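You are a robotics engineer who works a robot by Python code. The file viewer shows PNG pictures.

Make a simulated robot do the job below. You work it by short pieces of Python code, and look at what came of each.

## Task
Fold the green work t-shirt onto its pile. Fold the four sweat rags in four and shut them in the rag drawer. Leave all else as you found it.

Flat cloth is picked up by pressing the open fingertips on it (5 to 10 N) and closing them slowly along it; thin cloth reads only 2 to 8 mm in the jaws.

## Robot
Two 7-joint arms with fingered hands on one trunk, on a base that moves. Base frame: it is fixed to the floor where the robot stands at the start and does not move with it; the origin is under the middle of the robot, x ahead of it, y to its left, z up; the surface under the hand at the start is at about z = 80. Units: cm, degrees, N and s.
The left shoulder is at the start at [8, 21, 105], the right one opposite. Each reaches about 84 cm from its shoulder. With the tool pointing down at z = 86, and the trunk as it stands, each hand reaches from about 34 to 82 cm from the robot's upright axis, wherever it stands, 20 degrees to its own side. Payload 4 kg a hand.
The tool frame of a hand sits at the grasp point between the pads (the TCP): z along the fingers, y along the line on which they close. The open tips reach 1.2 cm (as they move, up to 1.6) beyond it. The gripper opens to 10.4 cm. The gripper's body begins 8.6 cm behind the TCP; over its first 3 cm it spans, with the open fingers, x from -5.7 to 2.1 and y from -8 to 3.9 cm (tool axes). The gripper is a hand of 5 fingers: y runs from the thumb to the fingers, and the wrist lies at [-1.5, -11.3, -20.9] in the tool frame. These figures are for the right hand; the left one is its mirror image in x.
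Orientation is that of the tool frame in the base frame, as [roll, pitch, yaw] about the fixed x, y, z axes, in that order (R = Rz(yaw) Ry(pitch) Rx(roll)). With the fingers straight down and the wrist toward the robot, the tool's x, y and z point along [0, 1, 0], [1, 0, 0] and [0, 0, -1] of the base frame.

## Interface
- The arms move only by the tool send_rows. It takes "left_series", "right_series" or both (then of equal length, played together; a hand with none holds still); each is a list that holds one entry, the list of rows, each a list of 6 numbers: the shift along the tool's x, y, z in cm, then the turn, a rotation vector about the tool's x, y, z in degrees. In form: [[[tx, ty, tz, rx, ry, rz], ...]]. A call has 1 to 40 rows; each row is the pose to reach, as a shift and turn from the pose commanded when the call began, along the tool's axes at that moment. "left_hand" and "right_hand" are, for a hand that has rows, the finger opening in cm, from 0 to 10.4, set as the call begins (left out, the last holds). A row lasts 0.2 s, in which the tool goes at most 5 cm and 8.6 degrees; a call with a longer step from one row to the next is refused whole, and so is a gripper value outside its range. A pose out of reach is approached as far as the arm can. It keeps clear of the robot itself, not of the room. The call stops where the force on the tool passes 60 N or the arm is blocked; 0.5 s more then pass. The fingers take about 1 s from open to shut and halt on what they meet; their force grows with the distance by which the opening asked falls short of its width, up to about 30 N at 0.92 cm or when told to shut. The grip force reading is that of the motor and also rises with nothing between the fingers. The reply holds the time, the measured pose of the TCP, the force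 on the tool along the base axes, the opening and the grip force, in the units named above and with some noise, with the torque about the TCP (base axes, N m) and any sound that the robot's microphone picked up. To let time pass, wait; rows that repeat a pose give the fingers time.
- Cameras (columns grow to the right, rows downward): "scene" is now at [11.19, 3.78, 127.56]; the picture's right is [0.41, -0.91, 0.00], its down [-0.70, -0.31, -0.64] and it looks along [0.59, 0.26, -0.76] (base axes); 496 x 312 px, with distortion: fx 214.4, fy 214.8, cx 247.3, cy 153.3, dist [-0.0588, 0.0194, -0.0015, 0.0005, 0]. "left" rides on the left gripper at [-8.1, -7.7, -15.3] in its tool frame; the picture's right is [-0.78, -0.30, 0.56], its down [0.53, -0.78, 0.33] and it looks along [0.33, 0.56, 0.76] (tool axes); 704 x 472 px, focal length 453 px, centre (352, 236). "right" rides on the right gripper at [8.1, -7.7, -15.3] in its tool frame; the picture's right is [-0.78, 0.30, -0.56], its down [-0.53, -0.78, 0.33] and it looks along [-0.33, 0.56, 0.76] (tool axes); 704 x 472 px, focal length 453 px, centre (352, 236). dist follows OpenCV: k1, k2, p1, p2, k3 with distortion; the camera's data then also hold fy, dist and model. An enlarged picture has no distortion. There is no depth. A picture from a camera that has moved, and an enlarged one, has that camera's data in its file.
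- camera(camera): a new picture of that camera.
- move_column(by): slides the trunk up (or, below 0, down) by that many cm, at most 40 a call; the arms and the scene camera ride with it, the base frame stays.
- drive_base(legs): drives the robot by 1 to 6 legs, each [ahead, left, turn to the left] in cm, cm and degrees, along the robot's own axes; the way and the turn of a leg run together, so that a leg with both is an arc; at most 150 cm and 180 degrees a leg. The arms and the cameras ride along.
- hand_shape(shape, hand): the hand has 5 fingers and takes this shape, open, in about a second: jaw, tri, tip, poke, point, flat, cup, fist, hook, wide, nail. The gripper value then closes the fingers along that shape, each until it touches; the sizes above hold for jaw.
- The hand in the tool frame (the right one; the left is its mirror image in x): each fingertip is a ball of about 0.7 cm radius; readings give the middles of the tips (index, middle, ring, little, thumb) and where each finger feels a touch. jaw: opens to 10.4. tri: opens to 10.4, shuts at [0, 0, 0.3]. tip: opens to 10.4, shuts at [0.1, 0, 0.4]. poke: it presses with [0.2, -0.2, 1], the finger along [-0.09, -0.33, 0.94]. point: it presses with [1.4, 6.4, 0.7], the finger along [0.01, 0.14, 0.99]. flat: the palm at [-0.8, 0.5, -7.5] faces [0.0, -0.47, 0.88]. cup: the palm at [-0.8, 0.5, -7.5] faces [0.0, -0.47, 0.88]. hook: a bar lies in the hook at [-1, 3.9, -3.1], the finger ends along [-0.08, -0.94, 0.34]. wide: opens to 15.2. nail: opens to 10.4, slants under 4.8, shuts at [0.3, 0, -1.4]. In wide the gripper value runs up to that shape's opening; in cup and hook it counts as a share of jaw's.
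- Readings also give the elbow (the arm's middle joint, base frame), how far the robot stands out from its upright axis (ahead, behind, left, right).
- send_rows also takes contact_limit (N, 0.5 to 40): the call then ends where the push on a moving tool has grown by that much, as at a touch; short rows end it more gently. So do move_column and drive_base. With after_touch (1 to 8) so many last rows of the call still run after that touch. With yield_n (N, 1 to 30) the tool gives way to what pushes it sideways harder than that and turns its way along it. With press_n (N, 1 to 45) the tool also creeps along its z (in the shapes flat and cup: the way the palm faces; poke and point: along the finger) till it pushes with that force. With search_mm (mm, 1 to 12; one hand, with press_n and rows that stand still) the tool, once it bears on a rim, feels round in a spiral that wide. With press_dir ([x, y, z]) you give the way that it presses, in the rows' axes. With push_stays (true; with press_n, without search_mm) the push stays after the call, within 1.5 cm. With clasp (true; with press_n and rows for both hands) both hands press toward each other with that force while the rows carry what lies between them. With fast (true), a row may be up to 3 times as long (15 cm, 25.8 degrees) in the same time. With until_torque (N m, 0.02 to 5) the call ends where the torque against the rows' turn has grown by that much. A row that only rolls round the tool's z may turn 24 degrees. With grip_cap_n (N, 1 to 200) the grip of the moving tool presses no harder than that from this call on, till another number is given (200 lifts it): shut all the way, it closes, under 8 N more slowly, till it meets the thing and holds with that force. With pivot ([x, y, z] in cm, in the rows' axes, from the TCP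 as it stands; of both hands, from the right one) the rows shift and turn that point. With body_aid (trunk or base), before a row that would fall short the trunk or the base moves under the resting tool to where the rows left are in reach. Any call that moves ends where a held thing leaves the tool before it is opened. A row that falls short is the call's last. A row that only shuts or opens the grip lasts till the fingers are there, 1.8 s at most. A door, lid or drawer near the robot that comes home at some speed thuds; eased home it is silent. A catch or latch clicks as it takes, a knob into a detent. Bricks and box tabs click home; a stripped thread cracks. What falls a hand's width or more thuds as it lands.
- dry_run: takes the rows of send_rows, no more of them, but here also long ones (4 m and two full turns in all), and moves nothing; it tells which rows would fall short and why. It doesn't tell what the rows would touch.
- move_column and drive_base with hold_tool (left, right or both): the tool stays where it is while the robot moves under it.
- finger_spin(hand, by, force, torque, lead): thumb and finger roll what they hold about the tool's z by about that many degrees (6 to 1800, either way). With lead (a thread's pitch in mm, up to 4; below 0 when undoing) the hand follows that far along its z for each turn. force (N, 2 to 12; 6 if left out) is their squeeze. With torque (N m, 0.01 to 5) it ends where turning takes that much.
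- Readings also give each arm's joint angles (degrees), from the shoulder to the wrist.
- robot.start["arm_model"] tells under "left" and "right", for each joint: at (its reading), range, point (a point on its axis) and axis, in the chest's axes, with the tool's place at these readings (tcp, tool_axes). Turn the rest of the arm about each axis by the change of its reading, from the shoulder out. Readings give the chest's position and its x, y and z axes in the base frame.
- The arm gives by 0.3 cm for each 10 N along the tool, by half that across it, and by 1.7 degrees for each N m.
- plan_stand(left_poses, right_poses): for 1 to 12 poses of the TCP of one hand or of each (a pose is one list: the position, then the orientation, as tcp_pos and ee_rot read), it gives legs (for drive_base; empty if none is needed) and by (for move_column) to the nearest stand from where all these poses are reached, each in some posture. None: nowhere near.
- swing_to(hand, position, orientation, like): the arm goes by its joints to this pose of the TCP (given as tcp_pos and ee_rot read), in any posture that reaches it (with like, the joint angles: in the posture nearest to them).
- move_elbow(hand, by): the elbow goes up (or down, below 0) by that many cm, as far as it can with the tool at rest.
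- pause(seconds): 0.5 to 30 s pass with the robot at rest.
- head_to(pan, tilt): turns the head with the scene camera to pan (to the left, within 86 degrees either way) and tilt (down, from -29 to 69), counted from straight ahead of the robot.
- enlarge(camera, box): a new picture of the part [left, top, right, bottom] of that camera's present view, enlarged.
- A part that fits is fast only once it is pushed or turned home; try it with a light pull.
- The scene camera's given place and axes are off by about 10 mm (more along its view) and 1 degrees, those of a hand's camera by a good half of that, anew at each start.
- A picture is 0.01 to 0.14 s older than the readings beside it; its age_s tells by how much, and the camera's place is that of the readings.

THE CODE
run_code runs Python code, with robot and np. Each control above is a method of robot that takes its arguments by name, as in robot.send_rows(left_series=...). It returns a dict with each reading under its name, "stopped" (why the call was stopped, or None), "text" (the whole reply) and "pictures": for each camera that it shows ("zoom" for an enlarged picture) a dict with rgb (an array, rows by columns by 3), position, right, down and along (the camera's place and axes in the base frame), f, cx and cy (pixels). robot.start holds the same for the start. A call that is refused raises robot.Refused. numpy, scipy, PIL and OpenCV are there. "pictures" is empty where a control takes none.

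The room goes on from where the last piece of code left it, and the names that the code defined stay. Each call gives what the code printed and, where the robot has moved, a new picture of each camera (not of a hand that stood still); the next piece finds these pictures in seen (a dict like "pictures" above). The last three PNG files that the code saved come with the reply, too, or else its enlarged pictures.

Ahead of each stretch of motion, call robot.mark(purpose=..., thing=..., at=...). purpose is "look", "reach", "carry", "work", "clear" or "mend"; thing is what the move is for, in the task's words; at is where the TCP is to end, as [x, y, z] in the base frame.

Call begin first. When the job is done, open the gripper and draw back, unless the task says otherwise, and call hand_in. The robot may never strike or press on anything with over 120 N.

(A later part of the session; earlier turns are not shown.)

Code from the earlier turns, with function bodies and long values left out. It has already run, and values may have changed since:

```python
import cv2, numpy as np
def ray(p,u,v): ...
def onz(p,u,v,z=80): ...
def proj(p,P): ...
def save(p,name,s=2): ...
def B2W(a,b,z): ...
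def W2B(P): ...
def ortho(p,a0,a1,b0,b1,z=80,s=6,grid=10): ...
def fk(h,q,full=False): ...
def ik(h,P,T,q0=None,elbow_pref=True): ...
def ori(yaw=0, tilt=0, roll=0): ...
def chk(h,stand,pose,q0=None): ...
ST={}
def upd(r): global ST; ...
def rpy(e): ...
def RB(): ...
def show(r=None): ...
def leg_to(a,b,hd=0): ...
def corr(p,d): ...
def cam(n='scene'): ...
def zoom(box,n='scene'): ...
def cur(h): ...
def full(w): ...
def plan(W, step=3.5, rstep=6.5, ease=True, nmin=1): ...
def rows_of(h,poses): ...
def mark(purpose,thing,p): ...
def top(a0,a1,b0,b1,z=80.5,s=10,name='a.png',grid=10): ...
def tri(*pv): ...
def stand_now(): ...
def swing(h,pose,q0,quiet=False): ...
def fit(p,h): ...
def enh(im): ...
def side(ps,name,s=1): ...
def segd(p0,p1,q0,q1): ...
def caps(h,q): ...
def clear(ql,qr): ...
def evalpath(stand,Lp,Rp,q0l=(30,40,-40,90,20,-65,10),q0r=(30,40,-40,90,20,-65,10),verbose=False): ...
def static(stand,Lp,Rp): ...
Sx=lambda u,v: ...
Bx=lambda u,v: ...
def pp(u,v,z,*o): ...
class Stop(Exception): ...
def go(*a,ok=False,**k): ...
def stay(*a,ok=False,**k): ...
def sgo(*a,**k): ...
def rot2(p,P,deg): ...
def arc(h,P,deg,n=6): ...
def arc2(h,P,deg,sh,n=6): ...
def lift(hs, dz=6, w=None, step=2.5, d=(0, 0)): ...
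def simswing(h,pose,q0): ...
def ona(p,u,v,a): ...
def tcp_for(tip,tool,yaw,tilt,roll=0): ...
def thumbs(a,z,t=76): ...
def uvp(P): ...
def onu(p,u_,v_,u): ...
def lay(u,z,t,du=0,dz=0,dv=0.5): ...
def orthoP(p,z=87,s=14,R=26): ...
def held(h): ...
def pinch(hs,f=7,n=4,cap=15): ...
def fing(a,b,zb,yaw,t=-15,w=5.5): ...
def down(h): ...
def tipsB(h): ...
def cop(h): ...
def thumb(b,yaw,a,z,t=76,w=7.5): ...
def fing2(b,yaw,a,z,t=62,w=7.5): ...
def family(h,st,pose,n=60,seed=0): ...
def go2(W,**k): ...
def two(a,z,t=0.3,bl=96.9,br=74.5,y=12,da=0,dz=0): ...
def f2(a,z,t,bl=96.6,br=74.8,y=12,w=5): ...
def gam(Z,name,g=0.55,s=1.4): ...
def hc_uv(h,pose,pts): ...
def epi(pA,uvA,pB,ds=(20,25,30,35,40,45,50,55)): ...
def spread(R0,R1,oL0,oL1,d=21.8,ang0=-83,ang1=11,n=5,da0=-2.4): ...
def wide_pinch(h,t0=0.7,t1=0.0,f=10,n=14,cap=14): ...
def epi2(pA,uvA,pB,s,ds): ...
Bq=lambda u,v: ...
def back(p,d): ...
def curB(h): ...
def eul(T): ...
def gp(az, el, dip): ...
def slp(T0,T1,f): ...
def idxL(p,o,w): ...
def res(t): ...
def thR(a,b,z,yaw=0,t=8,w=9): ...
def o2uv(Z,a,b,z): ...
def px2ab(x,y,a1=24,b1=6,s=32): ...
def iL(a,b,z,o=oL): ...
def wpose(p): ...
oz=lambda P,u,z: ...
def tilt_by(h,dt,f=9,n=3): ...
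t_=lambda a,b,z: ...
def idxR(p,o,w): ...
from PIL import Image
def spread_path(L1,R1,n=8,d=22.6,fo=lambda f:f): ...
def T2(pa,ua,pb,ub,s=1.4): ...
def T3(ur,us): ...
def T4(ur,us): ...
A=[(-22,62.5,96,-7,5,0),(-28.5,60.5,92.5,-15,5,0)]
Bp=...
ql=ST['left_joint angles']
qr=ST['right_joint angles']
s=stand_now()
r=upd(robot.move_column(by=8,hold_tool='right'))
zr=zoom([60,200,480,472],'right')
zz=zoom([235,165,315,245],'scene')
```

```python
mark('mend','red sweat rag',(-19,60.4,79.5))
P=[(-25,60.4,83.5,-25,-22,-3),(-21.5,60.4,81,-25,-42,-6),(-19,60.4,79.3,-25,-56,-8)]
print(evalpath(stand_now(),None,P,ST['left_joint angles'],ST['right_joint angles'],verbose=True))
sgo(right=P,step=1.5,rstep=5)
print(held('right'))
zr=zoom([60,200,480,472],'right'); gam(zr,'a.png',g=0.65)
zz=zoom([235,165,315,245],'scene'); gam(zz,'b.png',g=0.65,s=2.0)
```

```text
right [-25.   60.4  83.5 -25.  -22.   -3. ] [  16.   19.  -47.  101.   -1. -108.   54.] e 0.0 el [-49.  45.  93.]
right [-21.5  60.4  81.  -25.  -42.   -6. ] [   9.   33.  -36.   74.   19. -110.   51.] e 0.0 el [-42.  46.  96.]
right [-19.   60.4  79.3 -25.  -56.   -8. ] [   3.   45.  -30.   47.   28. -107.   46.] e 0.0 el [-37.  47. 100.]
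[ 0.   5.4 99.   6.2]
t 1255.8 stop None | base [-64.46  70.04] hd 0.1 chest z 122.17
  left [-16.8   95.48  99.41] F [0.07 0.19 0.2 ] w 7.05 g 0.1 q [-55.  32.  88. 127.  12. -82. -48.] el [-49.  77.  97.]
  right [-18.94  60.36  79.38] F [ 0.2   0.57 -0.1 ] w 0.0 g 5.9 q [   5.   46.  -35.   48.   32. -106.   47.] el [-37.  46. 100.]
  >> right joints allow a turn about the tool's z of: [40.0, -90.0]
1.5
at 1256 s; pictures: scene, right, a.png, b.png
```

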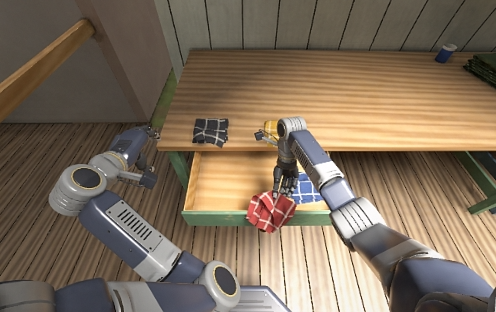

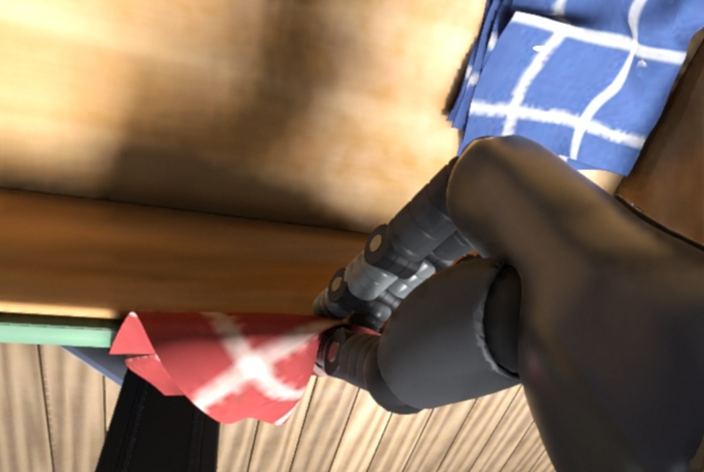

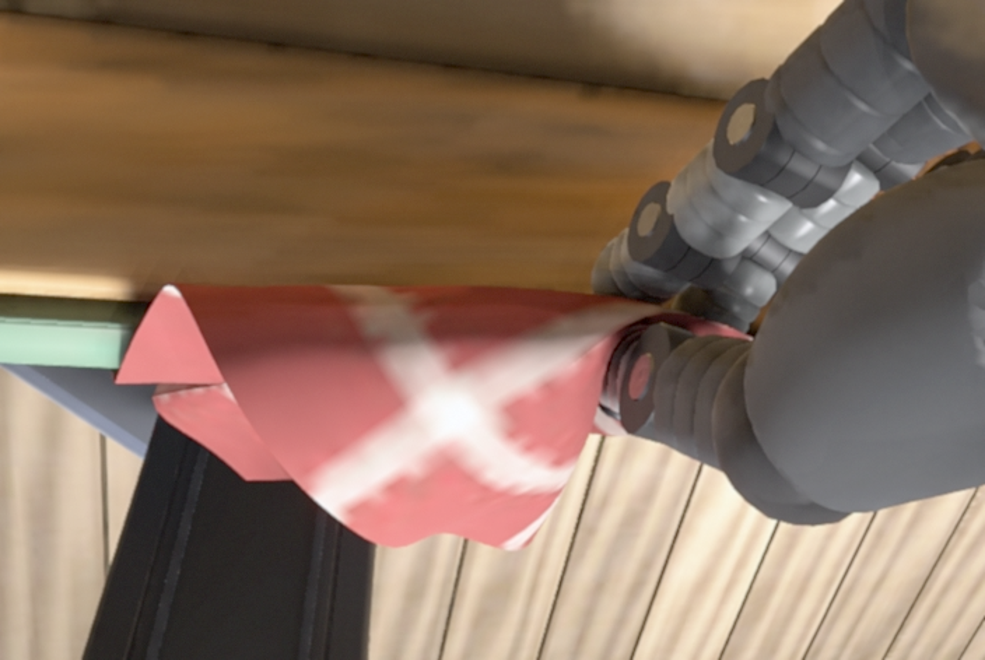

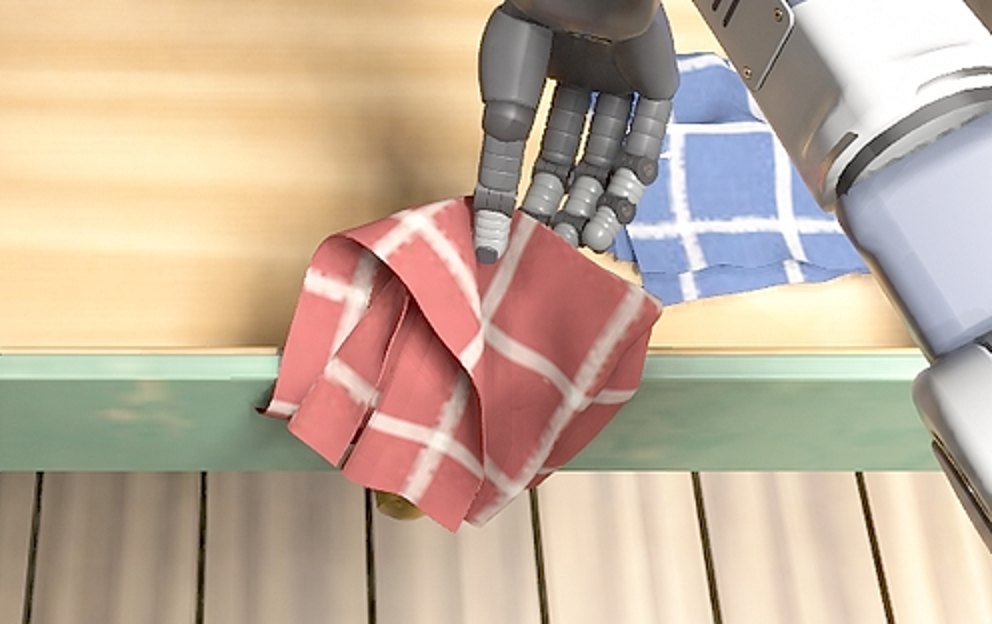

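```python
ql=ST['left_joint angles'];qr=ST['right_joint angles'];s=stand_now()
def dens(P,n=3):
    out=[]
    for p,q in zip(P[:-1],P[1:]):
        for k in range(1,n+1):
            f=k/n;out.append((*(np.array(p[:3])+(np.array(q[:3])-p[:3])*f),*eul(slp(ori(*p[3:]),ori(*q[3:]),f))))
    return out
c=tuple(curB('right'))
for zc in (122.2,128):
  for y3 in (40,60,80):
    P=[c,(-17,60,90,0,-20,-10),(-13,60,92,y3*0.7,-5,-45),(-11,60,92,y3,-5,-70),(-13,60,90,y3*0.8,-40,-50),(-17,60,85,y3*0.3,-52,-15),(-19,60,80,0,-50,0)]
    print(zc,y3,evalpath((s[0],s[1],0,zc),None,dens(P),ql,qr))
P=[c,(-17,60,90,0,-20,-10),(-13,60,92,42,-5,-45),(-11,60,92,60,-5,-70),(-13,60,90,48,-40,-50),(-17,60,85,18,-52,-15),(-19,60,80,0,-50,0)]
print(evalpath((s[0],s[1],0,122.2),None,dens(P,2),ql,qr,verbose=True))
```

```text
122.2 40 [ 0.   1.7 99.   6.2]
122.2 60 [ 0.   3.7 99.   6.2]
122.2 80 [ 0.   4.  99.   6.2]
128 40 [ 0.   9.5 99.   6.2]
128 60 [ 0.  12.3 99.   6.2]
128 80 [ 0.  13.3 99.   6.2]
right [-17.97  60.18  84.69 -12.43 -37.91  -7.02] [   9.   43.  -43.   71.   24. -110.   43.] e 0.0 el [-38.  45.  99.]
right [-17.  60.  90.  -0. -20. -10.] [  14.   42.  -51.   90.   15. -109.   36.] e 0.0 el [-38.  43.  99.]
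right [-15.    60.    91.    20.64  -9.42 -26.25] [  19.   43.  -67.   97.    5. -100.   22.] e 0.0 el [-38.  41. 100.]
right [-13.  60.  92.  42.  -5. -45.] [ 30.  46. -88. 104.  -4. -85.  10.] e 0.0 el [-39.  37. 101.]
right [-12.    60.    92.    49.45  -3.16 -57.49] [  35.   47. -100.  105.  -16.  -77.   10.] e 0.0 el [-39.  35. 102.]
right [-11.  60.  92.  60.  -5. -70.] [  40.   51. -112.  103.  -29.  -70.   13.] e 0.0 el [-40.  33. 104.]
right [-12.    60.    91.    56.16 -24.1  -59.52] [ 18.  49. -92.  93. -11. -94.   9.] e 0.0 el [-35.  40. 103.]
right [-13.  60.  90.  48. -40. -50.] [   1.   54.  -76.   73.    4. -108.   12.] e 0.0 el [-33.  47. 104.]
right [-15.    60.    87.5   32.63 -43.84 -31.82] [  -2.   55.  -61.   62.   17. -111.   15.] e 0.0 el [-33.  48. 104.]
right [-17.  60.  85.  18. -52. -15.] [  -2.   55.  -49.   49.   29. -111.   18.] e 0.0 el [-33.  48. 104.]
right [-18.    60.    82.5    8.86 -50.4   -7.58] [   3.   50.  -45.   52.   31. -107.   22.] e 0.0 el [-35.  47. 102.]
right [-19.  60.  80.   0. -50.   0.] [   8.   44.  -41.   55.   33. -103.   25.] e 0.0 el [-37.  45. 100.]
[ 0.   4.3 99.   6.2]
at 1256 s; pictures: none, as the robot has not moved
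```

```python
mark('mend','red sweat rag',(-11,60,92))
P=[(-19,60.3,85,-12,-38,-8),(-17,60,90,0,-20,-14),(-13,60,92,42,-8,-48),(-11,60,92,60,-10,-72)]
sgo(right=P,step=2.0,rstep=6)
print(held('right'))
zr=zoom([0,130,480,472],'right'); gam(zr,'a.png',g=0.65)
zz=zoom([235,130,335,220],'scene'); gam(zz,'b.png',g=0.65,s=2.0)
```

```text
t 1260.9 stop None | base [-64.46  70.04] hd 0.1 chest z 122.13
  left [-16.79  95.47  99.4 ] F [-0.03 -0.09  0.1 ] w 7.05 g 0.1 q [-55.  32.  88. 127.  11. -82. -48.] el [-49.  77.  97.]
  right [-10.99  59.97  91.9 ] F [ 0.49  0.78 -0.8 ] w 0.0 g 6.1 q [  36.   48. -109.  101.  -30.  -76.   11.] el [-40.  35. 102.]
  >> right joints allow a turn about the tool's z of: [160.0, -190.0]
1.49
at 1262 s; pictures: scene, right, a.png, b.png
```

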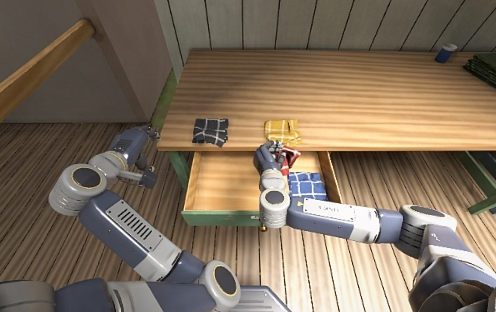

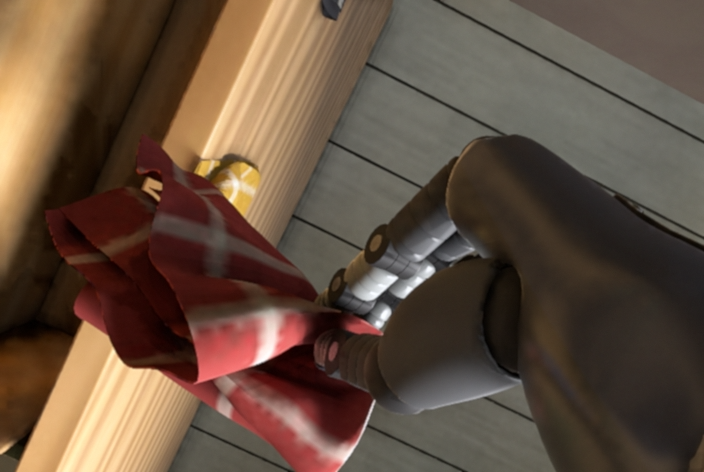

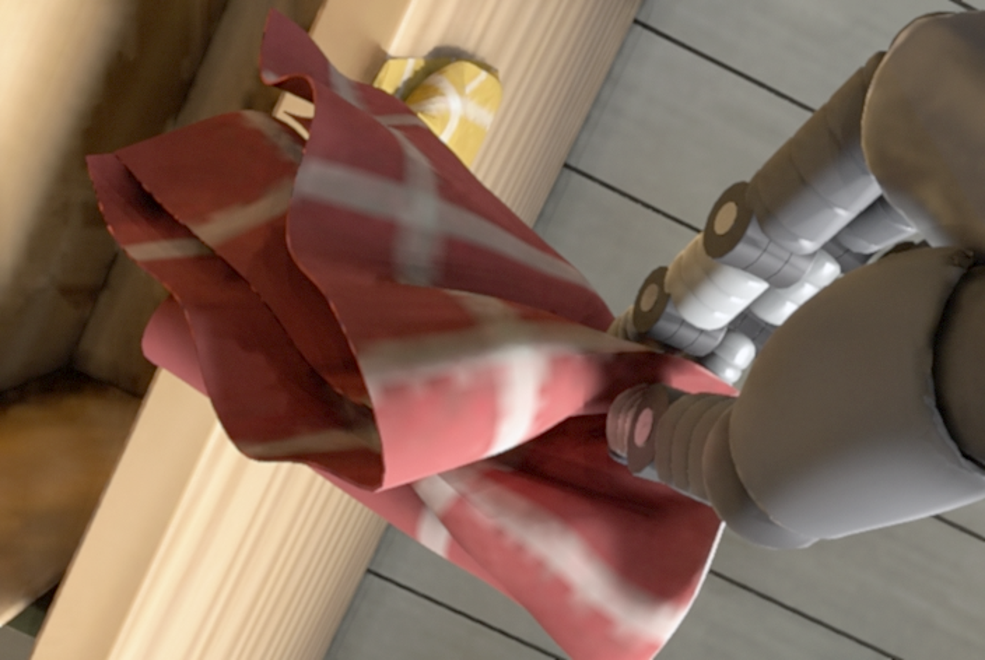

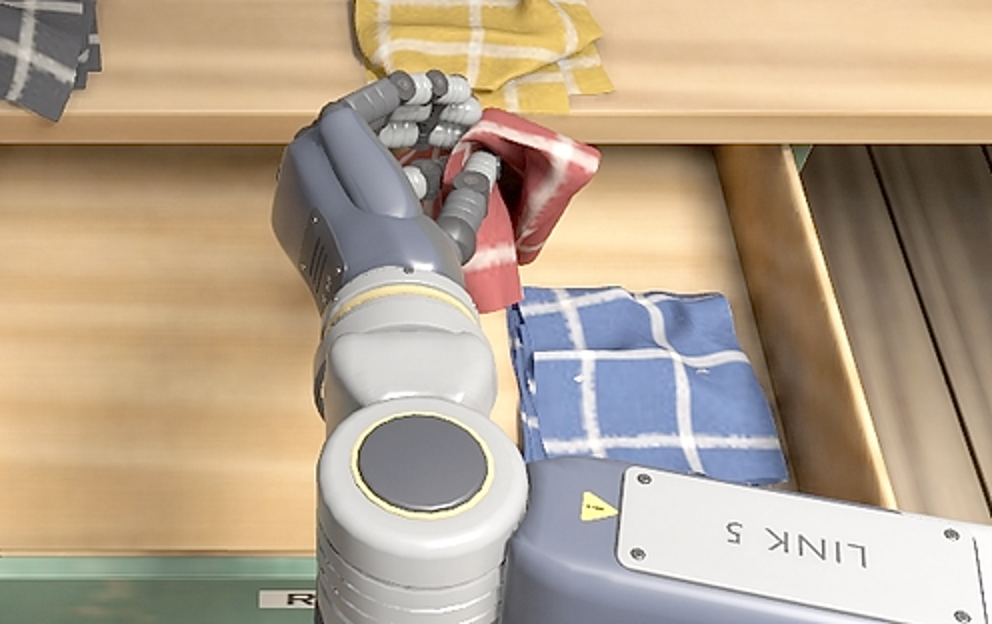

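```python
mark('mend','red sweat rag',(-17,60,85))
P=[(-13,60,89,50,-42,-52),(-16,60,85,25,-53,-22)]
sgo(right=P,step=2.0,rstep=5)
print(held('right'))
zr=zoom([0,130,480,472],'right'); gam(zr,'a.png',g=0.65)
zz=zoom([235,140,335,230],'scene'); gam(zz,'b.png',g=0.65,s=2.0)
```

```text
t 1265.5 stop None | base [-64.46  70.04] hd 0.1 chest z 122.21
  left [-16.8  95.5  99.4] F [ 0.07  0.19 -0.1 ] w 7.05 g 0.0 q [-55.  32.  88. 127.  12. -82. -48.] el [-49.  77.  97.]
  right [-15.8   60.1   84.99] F [0.16 0.16 0.4 ] w 0.0 g 5.7 q [  -8.   55.  -44.   46.   16. -111.   12.] el [-33.  51. 104.]
  >> right joints allow a turn about the tool's z of: [60.0, -60.0]
1.52
at 1266 s; pictures: scene, right, a.png, b.png
```

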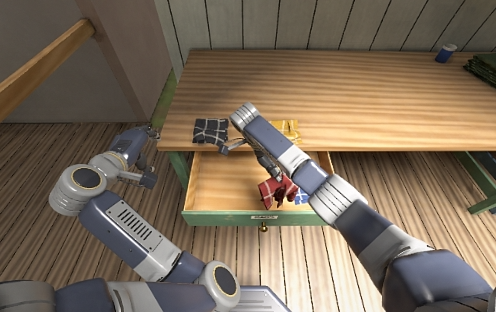

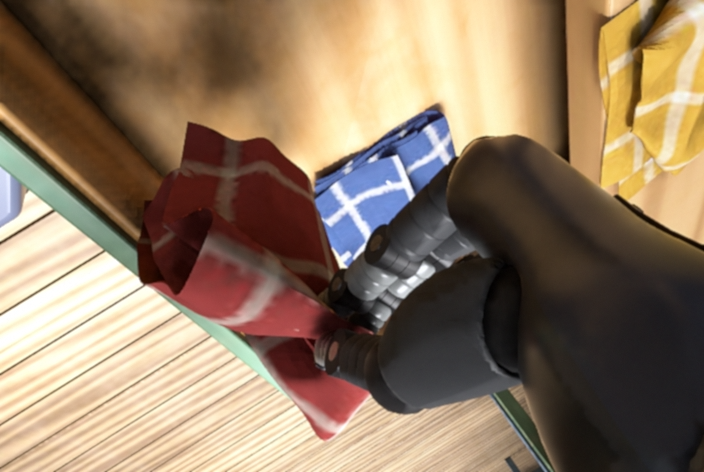

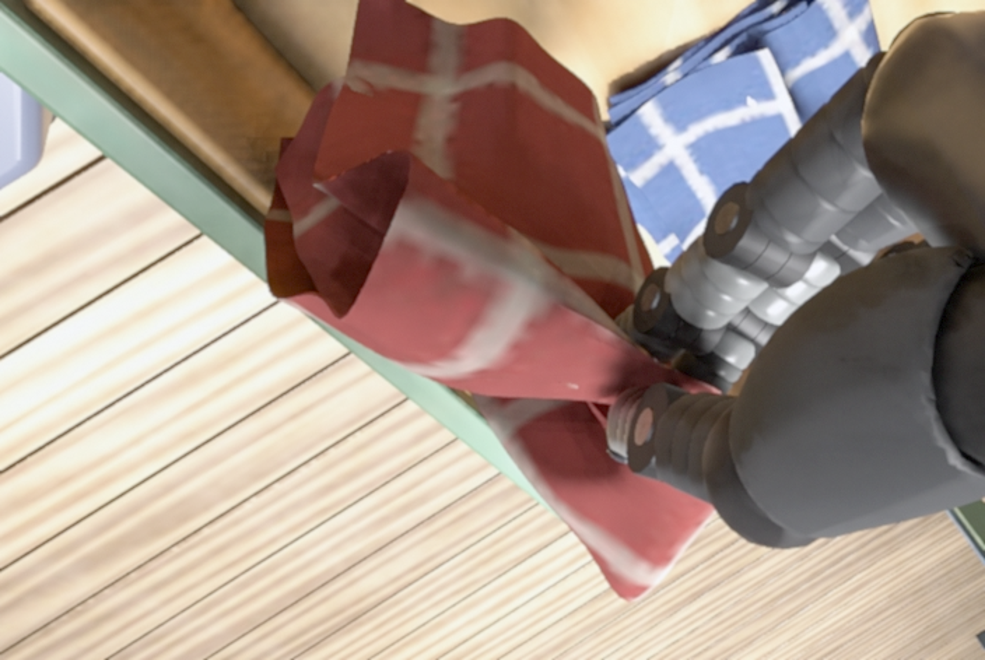

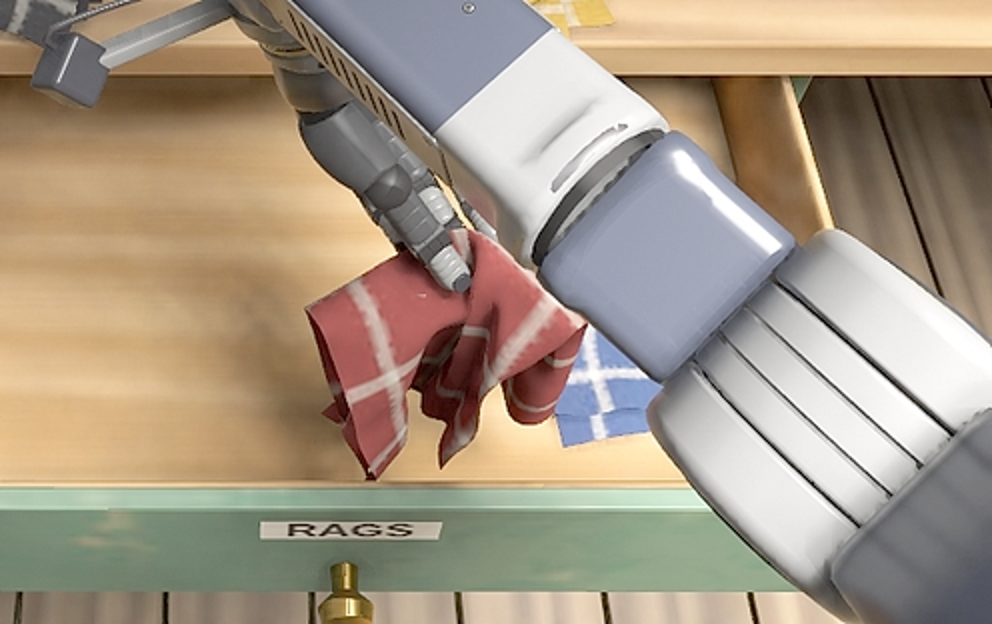

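```python
ql=ST['left_joint angles'];qr=ST['right_joint angles'];s=stand_now()
c=curB('right');c[2]+=6
P1=[(-22,60.3,90,10,-46,-16),(-26,60.4,87.5,0,-42,-12),(-25.5,60.4,83.5,-5,-44,-10),(-22,60.4,81,-8,-52,-7),(-18.5,60.4,78.7,-8,-56,-3)]
P2=[(-15,60.4,75.5,-4,-42,0),(-12,60.4,72,0,-26,0),(-9.5,60.4,68.6,0,-15,0),(-7,60.4,69.5,0,-12,0)]
print(evalpath((s[0],s[1],0,128.2),None,dens([tuple(c)]+P1+P2,1),ql,qr,verbose=True))
```

```text
right [-22.   60.3  90.   10.  -46.  -16. ] [   6.   44.  -52.   70.   25. -115.   31.] e 0.0 el [-37.  46. 106.]
right [-26.   60.4  87.5   0.  -42.  -12. ] [  13.   33.  -53.   82.   20. -114.   39.] e 0.0 el [-42.  44. 102.]
right [-25.5  60.4  83.5  -5.  -44.  -10. ] [  13.   31.  -51.   74.   21. -107.   41.] e 0.0 el [-43.  44. 102.]
right [-22.   60.4  81.   -8.  -52.   -7. ] [   7.   40.  -45.   52.   30. -100.   36.] e 0.0 el [-39.  46. 104.]
right [-18.5  60.4  78.7  -8.  -56.   -3. ] [ -1.  49. -40.  28.  36. -91.  27.] e 0.0 el [-35.  48. 107.]
right [-15.   60.4  75.5  -4.  -42.    0. ] [  2.  45. -42.  34.  32. -77.  24.] e 0.0 el [-36.  47. 106.]
right [-12.   60.4  72.   -0.  -26.    0. ] [  5.  38. -46.  40.  23. -61.  26.] e 0.0 el [-39.  46. 104.]
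right [ -9.5  60.4  68.6  -0.  -15.    0. ] [  4.  36. -47.  35.  16. -45.  32.] e 0.0 el [-40.  47. 103.]
right [ -7.   60.4  69.5  -0.  -12.    0. ] [  2.  39. -47.  31.  16. -42.  32.] e 0.0 el [-39.  47. 104.]
[ 0.   0.  99.   6.2]
at 1266 s; pictures: none, as the robot has not moved
```

```python
mark('mend','red sweat rag',(-18.5,60.4,78.7))
upd(robot.move_column(by=5.5))
P1=[(-22,60.3,89.8,10,-44,-15),(-26,60.4,87.5,0,-40,-11),(-25.5,60.4,83.5,-5,-44,-10),(-22,60.4,81,-8,-52,-7),(-18.5,60.4,78.7,-8,-55,-3)]
sgo(right=P1,step=1.5,rstep=4)
print(held('right'))
zr=zoom([0,130,480,472],'right'); gam(zr,'a.png',g=0.65)
zz=zoom([225,165,325,255],'scene'); gam(zz,'b.png',g=0.65,s=2.0)
```

```text
t 1271.8 stop None | base [-64.46  70.04] hd 0.1 chest z 127.73
  left [-16.88  95.55 105.  ] F [-0.29 -0.22 -0.3 ] w 7.05 g 0.0 q [-55.  32.  88. 127.  12. -82. -48.] el [-49.  77. 103.]
  right [-18.38  60.42  78.8 ] F [0.04 0.73 0.5 ] w 0.0 g 5.5 q [  0.  48. -39.  32.  34. -92.  28.] el [-35.  48. 106.]
  >> right joints allow a turn about the tool's z of: [30.0, -50.0]
1.52
at 1272 s; pictures: scene, right, left, a.png, b.png
```

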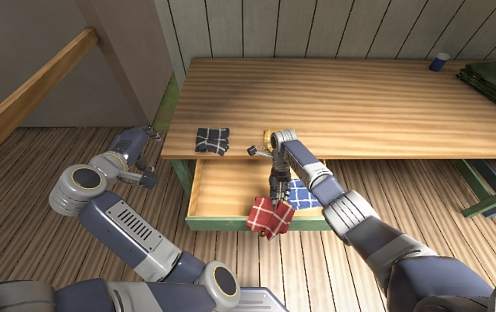

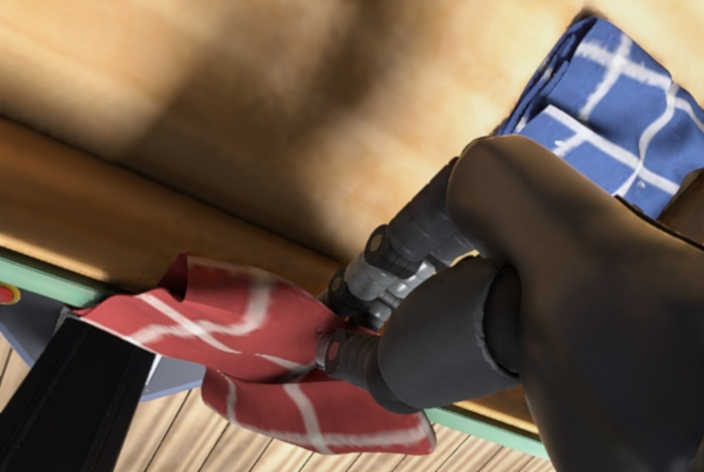

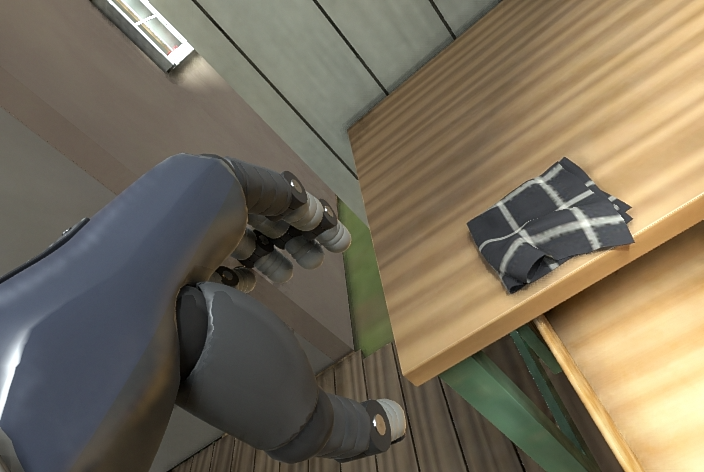

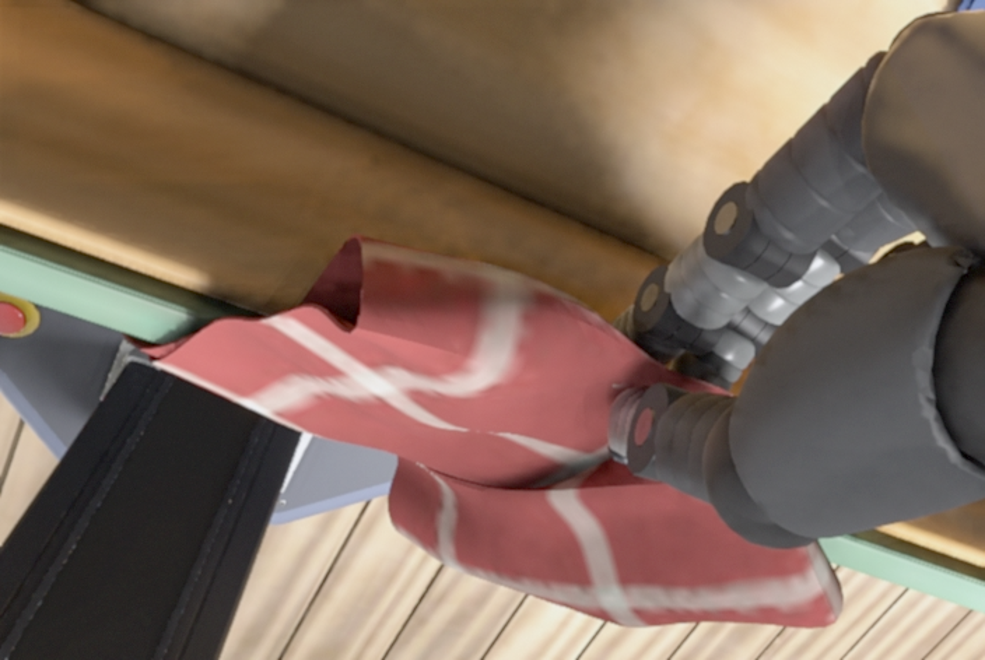

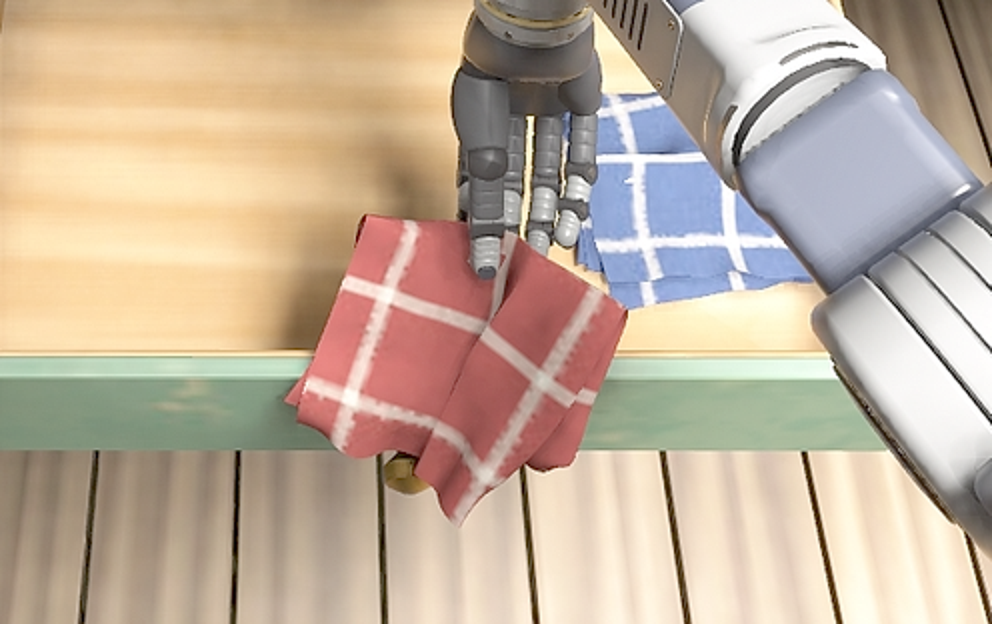

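```python
mark('carry','red sweat rag',(-16,60.6,76.8))
sgo(right=[(-17.5,60.5,78,0,-52,12),(-16.2,60.6,77,8,-48,24)],step=1.0,rstep=4)
print(held('right'))
zr=zoom([0,130,480,472],'right'); gam(zr,'a.png',g=0.65)
zz=zoom([225,165,325,255],'scene'); gam(zz,'b.png',g=0.65,s=2.0)
```

```text
t 1274.3 stop None | base [-64.46  70.04] hd 0.1 chest z 127.73
  left [-16.87  95.54 105.  ] F [-0.6  -0.21  0.  ] w 7.05 g 0.1 q [-55.  32.  88. 127.  12. -82. -48.] el [-49.  77. 103.]
  right [-16.25  60.43  77.  ] F [-0.05 -1.04  0.1 ] w 0.0 g 5.8 q [  4.  49. -30.  21.  48. -80. -10.] el [-35.  47. 107.]
  >> right joints allow a turn about the tool's z of: [50.0, -10.0]
1.52
at 1274 s; pictures: scene, right, a.png, b.png
```

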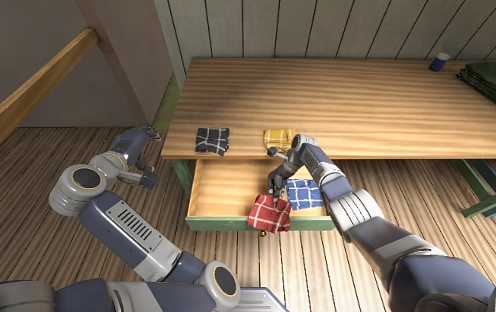

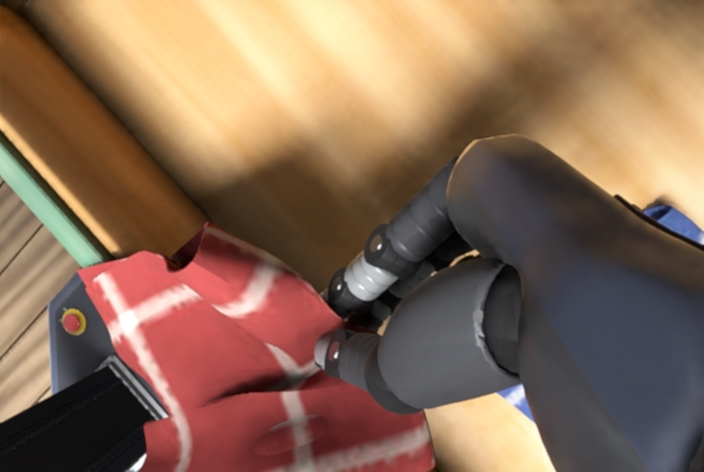

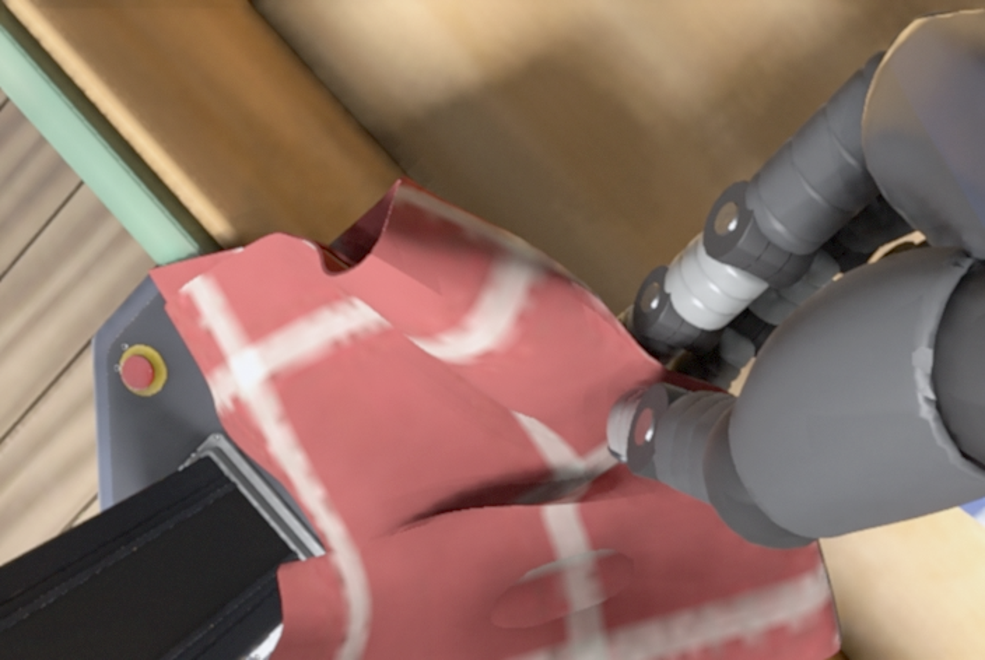

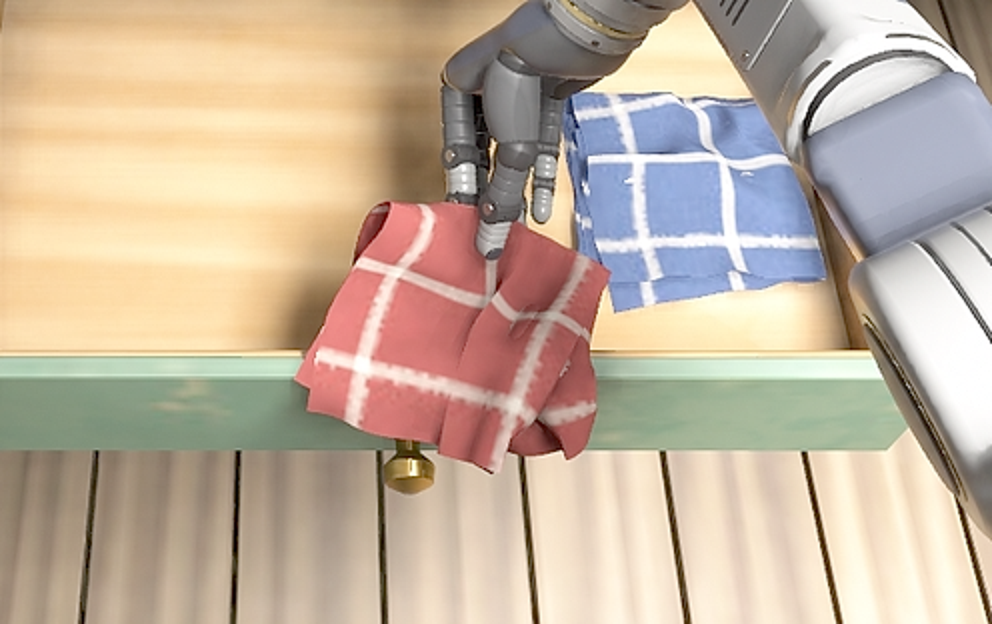

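```python
mark('carry','red sweat rag',(-9.8,60.6,68.6))
r=upd(robot.move_column(by=-8,hold_tool='right'));print(r['stopped'],curB('right'))
P2=[(-13.5,60.6,75,8,-44,16),(-11.3,60.6,72,7,-38,8),(-9.8,60.6,68.8,6,-32,2)]
print(evalpath(stand_now(),None,P2,ST['left_joint angles'],ST['right_joint angles'],verbose=True))
sgo(right=P2,step=1.0,rstep=3,contact_limit=5)
print(held('right'))
zr=zoom([0,130,480,472],'right'); gam(zr,'a.png',g=0.65)
zz=zoom([225,150,325,240],'scene'); gam(zz,'b.png',g=0.65,s=2.0)
```

```text
None [-16.33  60.42  76.99   8.25 -47.7   24.2 ]
right [-13.5  60.6  75.    8.  -44.   16. ] [  6.  50. -36.  37.  43. -87.   4.] e 0.0 el [-35.  45.  99.]
right [-11.3  60.6  72.    7.  -38.    8. ] [  4.  49. -39.  35.  37. -79.   9.] e 0.0 el [-35.  46.  99.]
right [ -9.8  60.6  68.8   6.  -32.    2. ] [  2.  48. -42.  33.  31. -70.  15.] e 0.0 el [-35.  47.  99.]
[ 0.  27.7 99.   6.2]
t 1281.3 stop None | base [-64.46  70.04] hd 0.1 chest z 119.76
  left [-16.88  95.55  97.03] F [-0.17  1.02  0.  ] w 7.05 g 0.1 q [-55.  32.  88. 127.  12. -82. -48.] el [-49.  77.  94.]
  right [-9.75 60.63 68.87] F [-0.61 -0.53  0.  ] w 0.0 g 5.9 q [  1.  48. -41.  33.  31. -70.  14.] el [-35.  47.  98.]
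  >> right joints allow a turn about the tool's z of: [40.0, -40.0]
1.52
at 1281 s; pictures: scene, right, left, a.png, b.png
```

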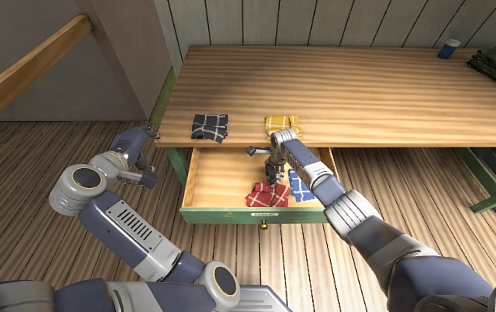

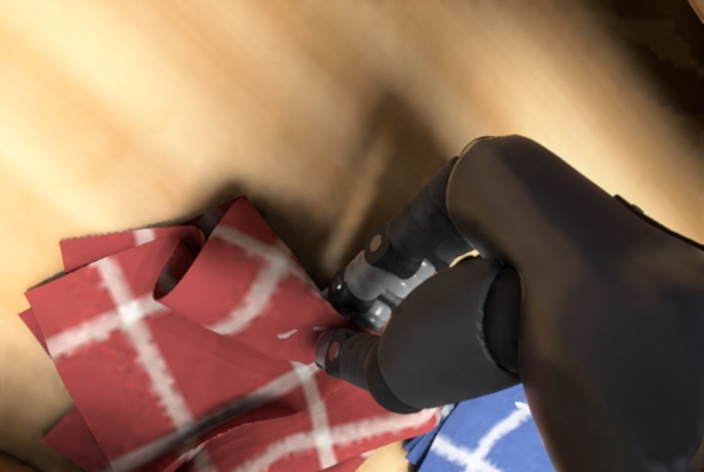

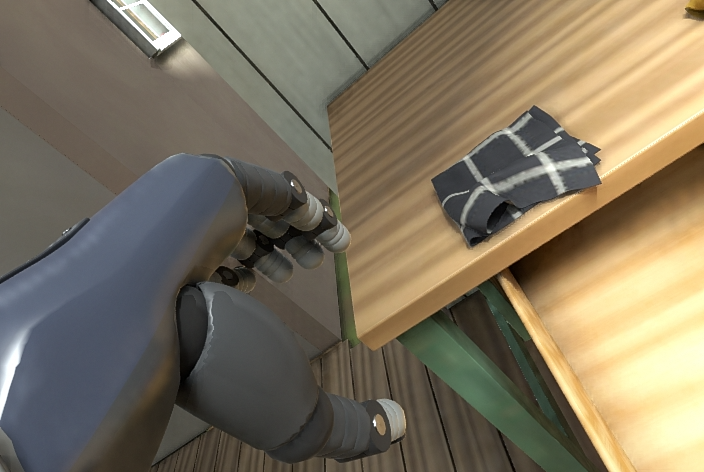

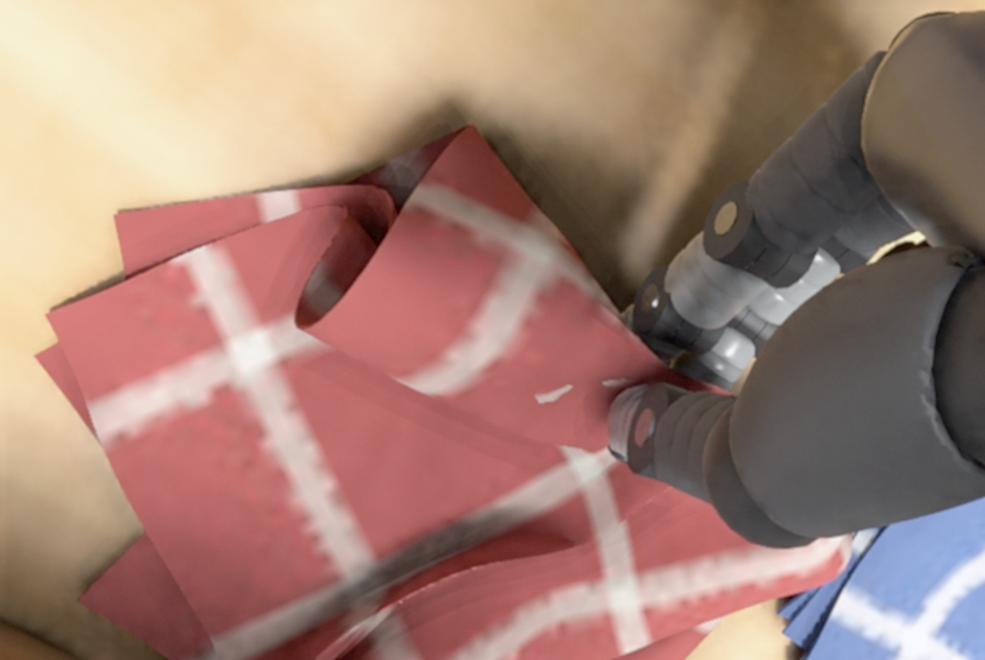

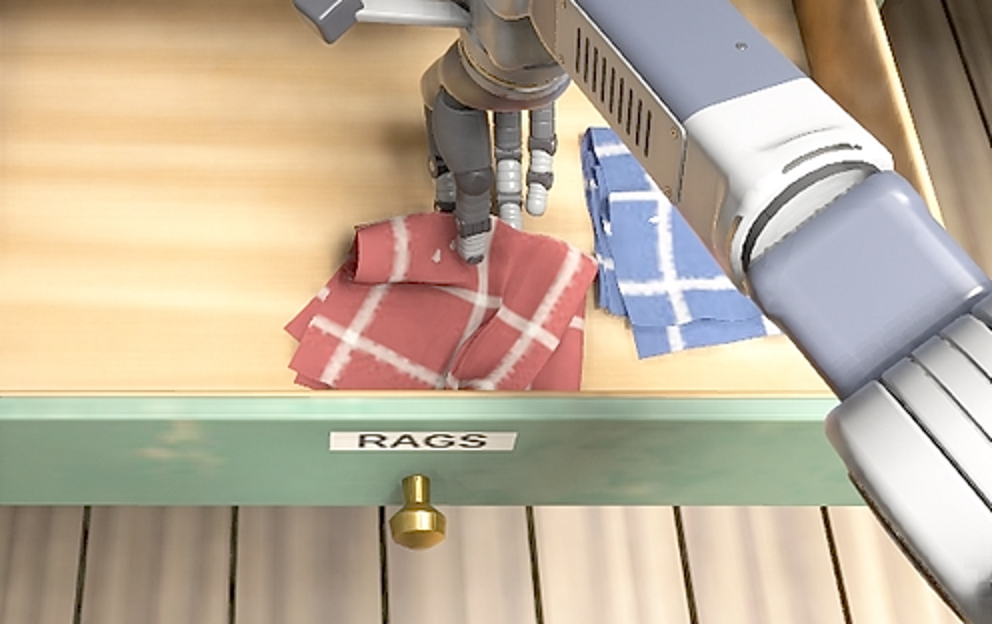

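```python
for n,uv,z in [('A',(118,212),66),('B',(50,313),66.4),('C',(37,356),66.2),('D',(82,600),66),('top 1x1',(250,352),66.5),('top 1x2',(360,575),66.5),('R end',(845,560),67.5),('ridge L',(470,126),67)]:
    print(n,np.round(W2B(onz(zr,uv[0]/1.4,uv[1]/1.4,z)),1))
def topc(p,a0,a1,b0,b1,z,s=25,name='c.png',g=0.75):
    import cv2
    aa,bb=np.meshgrid(np.linspace(a1,a0,int((a1-a0)*s)),np.linspace(b1,b0,int((b1-b0)*s)),indexing='ij')
    o=B2W(0,0,z);ea=B2W(1,0,z)-o;eb=B2W(0,1,z)-o
    Pw=o+aa.reshape(-1,1)*ea+bb.reshape(-1,1)*eb
    uv=proj(p,Pw).astype(np.float32).reshape(*aa.shape,2)
    im=cv2.remap(p['rgb'],uv[...,0],uv[...,1],cv2.INTER_CUBIC)
    im=np.clip(255*(im/255.)**g,0,255).astype(np.uint8).copy()
    for a in range(int(np.ceil(a0/5))*5,int(a1)+1,5):
        y=int((a1-a)*s);cv2.line(im,(0,y),(12,y),(0,255,255),1);cv2.putText(im,str(a),(14,y+4),0,0.45,(0,255,255),1)
    for b in range(int(np.ceil(b0/5))*5,int(b1)+1,5):
        x=int((b1-b)*s);cv2.line(im,(x,im.shape[0]-12),(x,im.shape[0]),(0,255,255),1);cv2.putText(im,str(b),(x-8,im.shape[0]-15),0,0.45,(0,255,255),1)
    Image.fromarray(im).save(name)
topc(cam('right'),-26,-2,48,76,66.4,name='a.png')
topc(zz,-26,-2,48,76,66.4,name='b.png')
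```

```text
A [-14.3  71.2  66. ]
B [-16.5  70.9  66.4]
C [-17.5  70.6  66.2]
D [-21.3  66.8  66. ]
top 1x1 [-15.1  67.5  66.5]
top 1x2 [-17.8  62.6  66.5]
R end [-11.1  53.2  67.5]
ridge L [-8.5 67.  67. ]
at 1281 s; pictures: a.png, b.png
```

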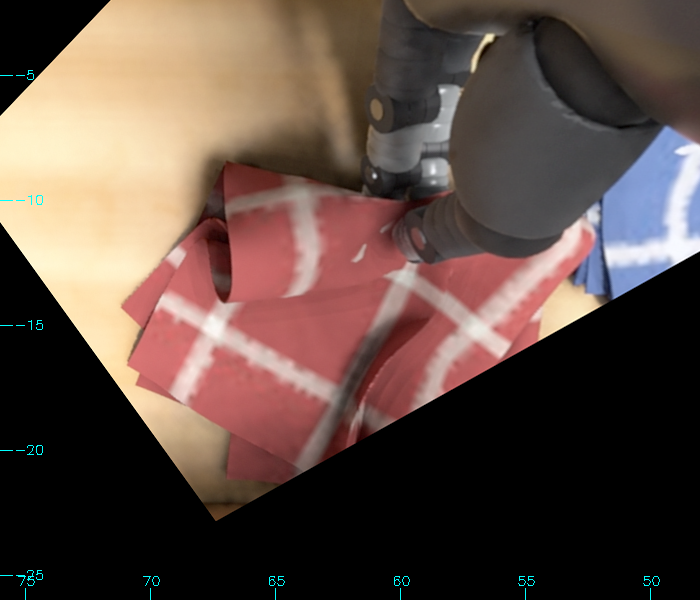

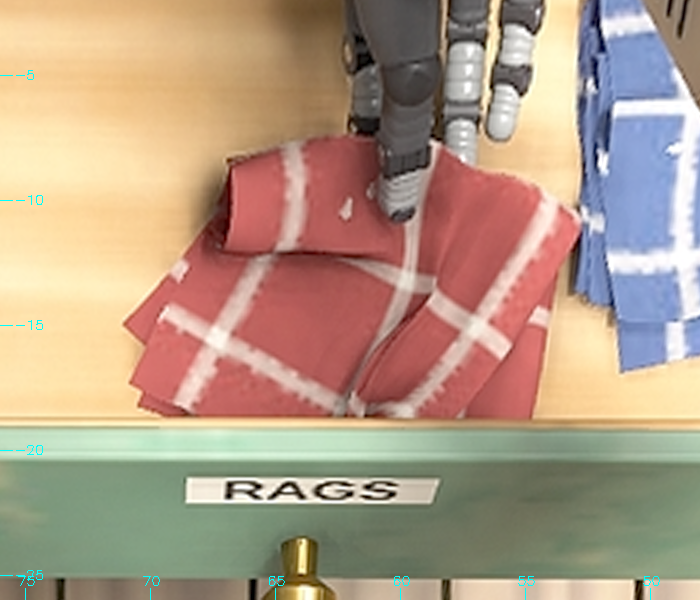

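```python
ql=ST['left_joint angles'];qr=ST['right_joint angles'];s=stand_now();print(s)
c=tuple(curB('right'))
for zc in (119.8,124):
  for yw in (-90,-70):
    U=[(-13,61,75,3,-38,0),(-15,63,82,-12,-45,0),(-14,71,83,-50,-46,0),(-13.5,78,81,yw,-50,0)]
    D=[(-13.5,75,78.5,yw,-52,0),(-13.5,71,76,yw,-54,0),(-13.5,66,73,yw,-52,0),(-13.5,61,70.5,yw,-48,0),(-13.5,57.5,69.3,yw,-45,0)]
    print(zc,yw,evalpath((s[0],s[1],0,zc),None,dens([c]+U+D,1),ql,qr,verbose=(zc==124 and yw==-90)))
```

```text
(np.float64(-64.34602281412295), np.float64(70.16983156295886), np.float64(0.05000000000000071), np.float64(119.76))
119.8 -90 [ 0.  11.2 99.   6.2]
119.8 -70 [ 0.  11.2 99.   6.2]
right [-13.  61.  75.   3. -38.   0.] [  2.  46. -42.  40.  29. -81.  20.] e 0.0 el [-36.  47. 102.]
right [-15.  63.  82. -12. -45.   0.] [  3.  48. -38.  50.  31. -97.  37.] e 0.0 el [-36.  47. 103.]
right [-14.  71.  83. -50. -46.   0.] [ -5.  45. -30.  53.  29. -96.  79.] e 0.0 el [-36.  50. 102.]
right [-13.5  78.   81.  -90.  -50.    0. ] [-14.  38. -23.  57.  25. -86. 123.] e 0.0 el [-40.  52.  99.]
right [-13.5  75.   78.5 -90.  -52.    0. ] [-10.  34. -22.  58.  25. -83. 118.] e 0.0 el [-41.  51.  98.]
right [-13.5  71.   76.  -90.  -54.    0. ] [ -4.  31. -21.  58.  26. -81. 110.] e 0.0 el [-43.  49.  97.]
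right [-13.5  66.   73.  -90.  -52.    0. ] [  1.  29. -21.  55.  24. -79. 103.] e 0.0 el [-44.  48.  97.]
right [-13.5  61.   70.5 -90.  -48.    0. ] [  6.  28. -21.  53.  21. -77.  99.] e 0.0 el [-44.  47.  97.]
right [-13.5  57.5  69.3 -90.  -45.    0. ] [  9.  28. -21.  51.  18. -77.  96.] e 0.0 el [-44.  46.  97.]
124 -90 [ 0.  17.8 99.   6.2]
124 -70 [ 0.  17.8 99.   6.2]
at 1281 s; pictures: none, as the robot has not moved
```

```python
mark('mend','red sweat rag',(-13.5,79,81.5))
U=[(-12.5,61,74,4,-37,0),(-14,62.5,81.5,-8,-44,0),(-14,71,83,-48,-47,2),(-13.5,79,81.5,-82,-52,5)]
sgo(right=U,step=1.8,rstep=4.5)
print(held('right'))
zr=zoom([0,130,480,472],'right'); gam(zr,'a.png',g=0.65)
zz=zoom([180,135,280,225],'scene'); gam(zz,'b.png',g=0.65,s=2.0)
```

```text
t 1287.3 stop None | base [-64.46  70.04] hd 0.1 chest z 119.79
  left [-16.87  95.58  97.02] F [-0.27 -1.07  0.2 ] w 7.05 g 0.0 q [-55.  32.  88. 127.  12. -82. -48.] el [-49.  77.  94.]
  right [-13.57  79.02  81.36] F [-0.35 -0.09 -0.1 ] w 0.0 g 5.7 q [-13.  39. -23.  65.  26. -90. 116.] el [-39.  52.  95.]
  >> right joints allow a turn about the tool's z of: [70.0, -180.0]
1.52
at 1288 s; pictures: scene, right, a.png, b.png
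```

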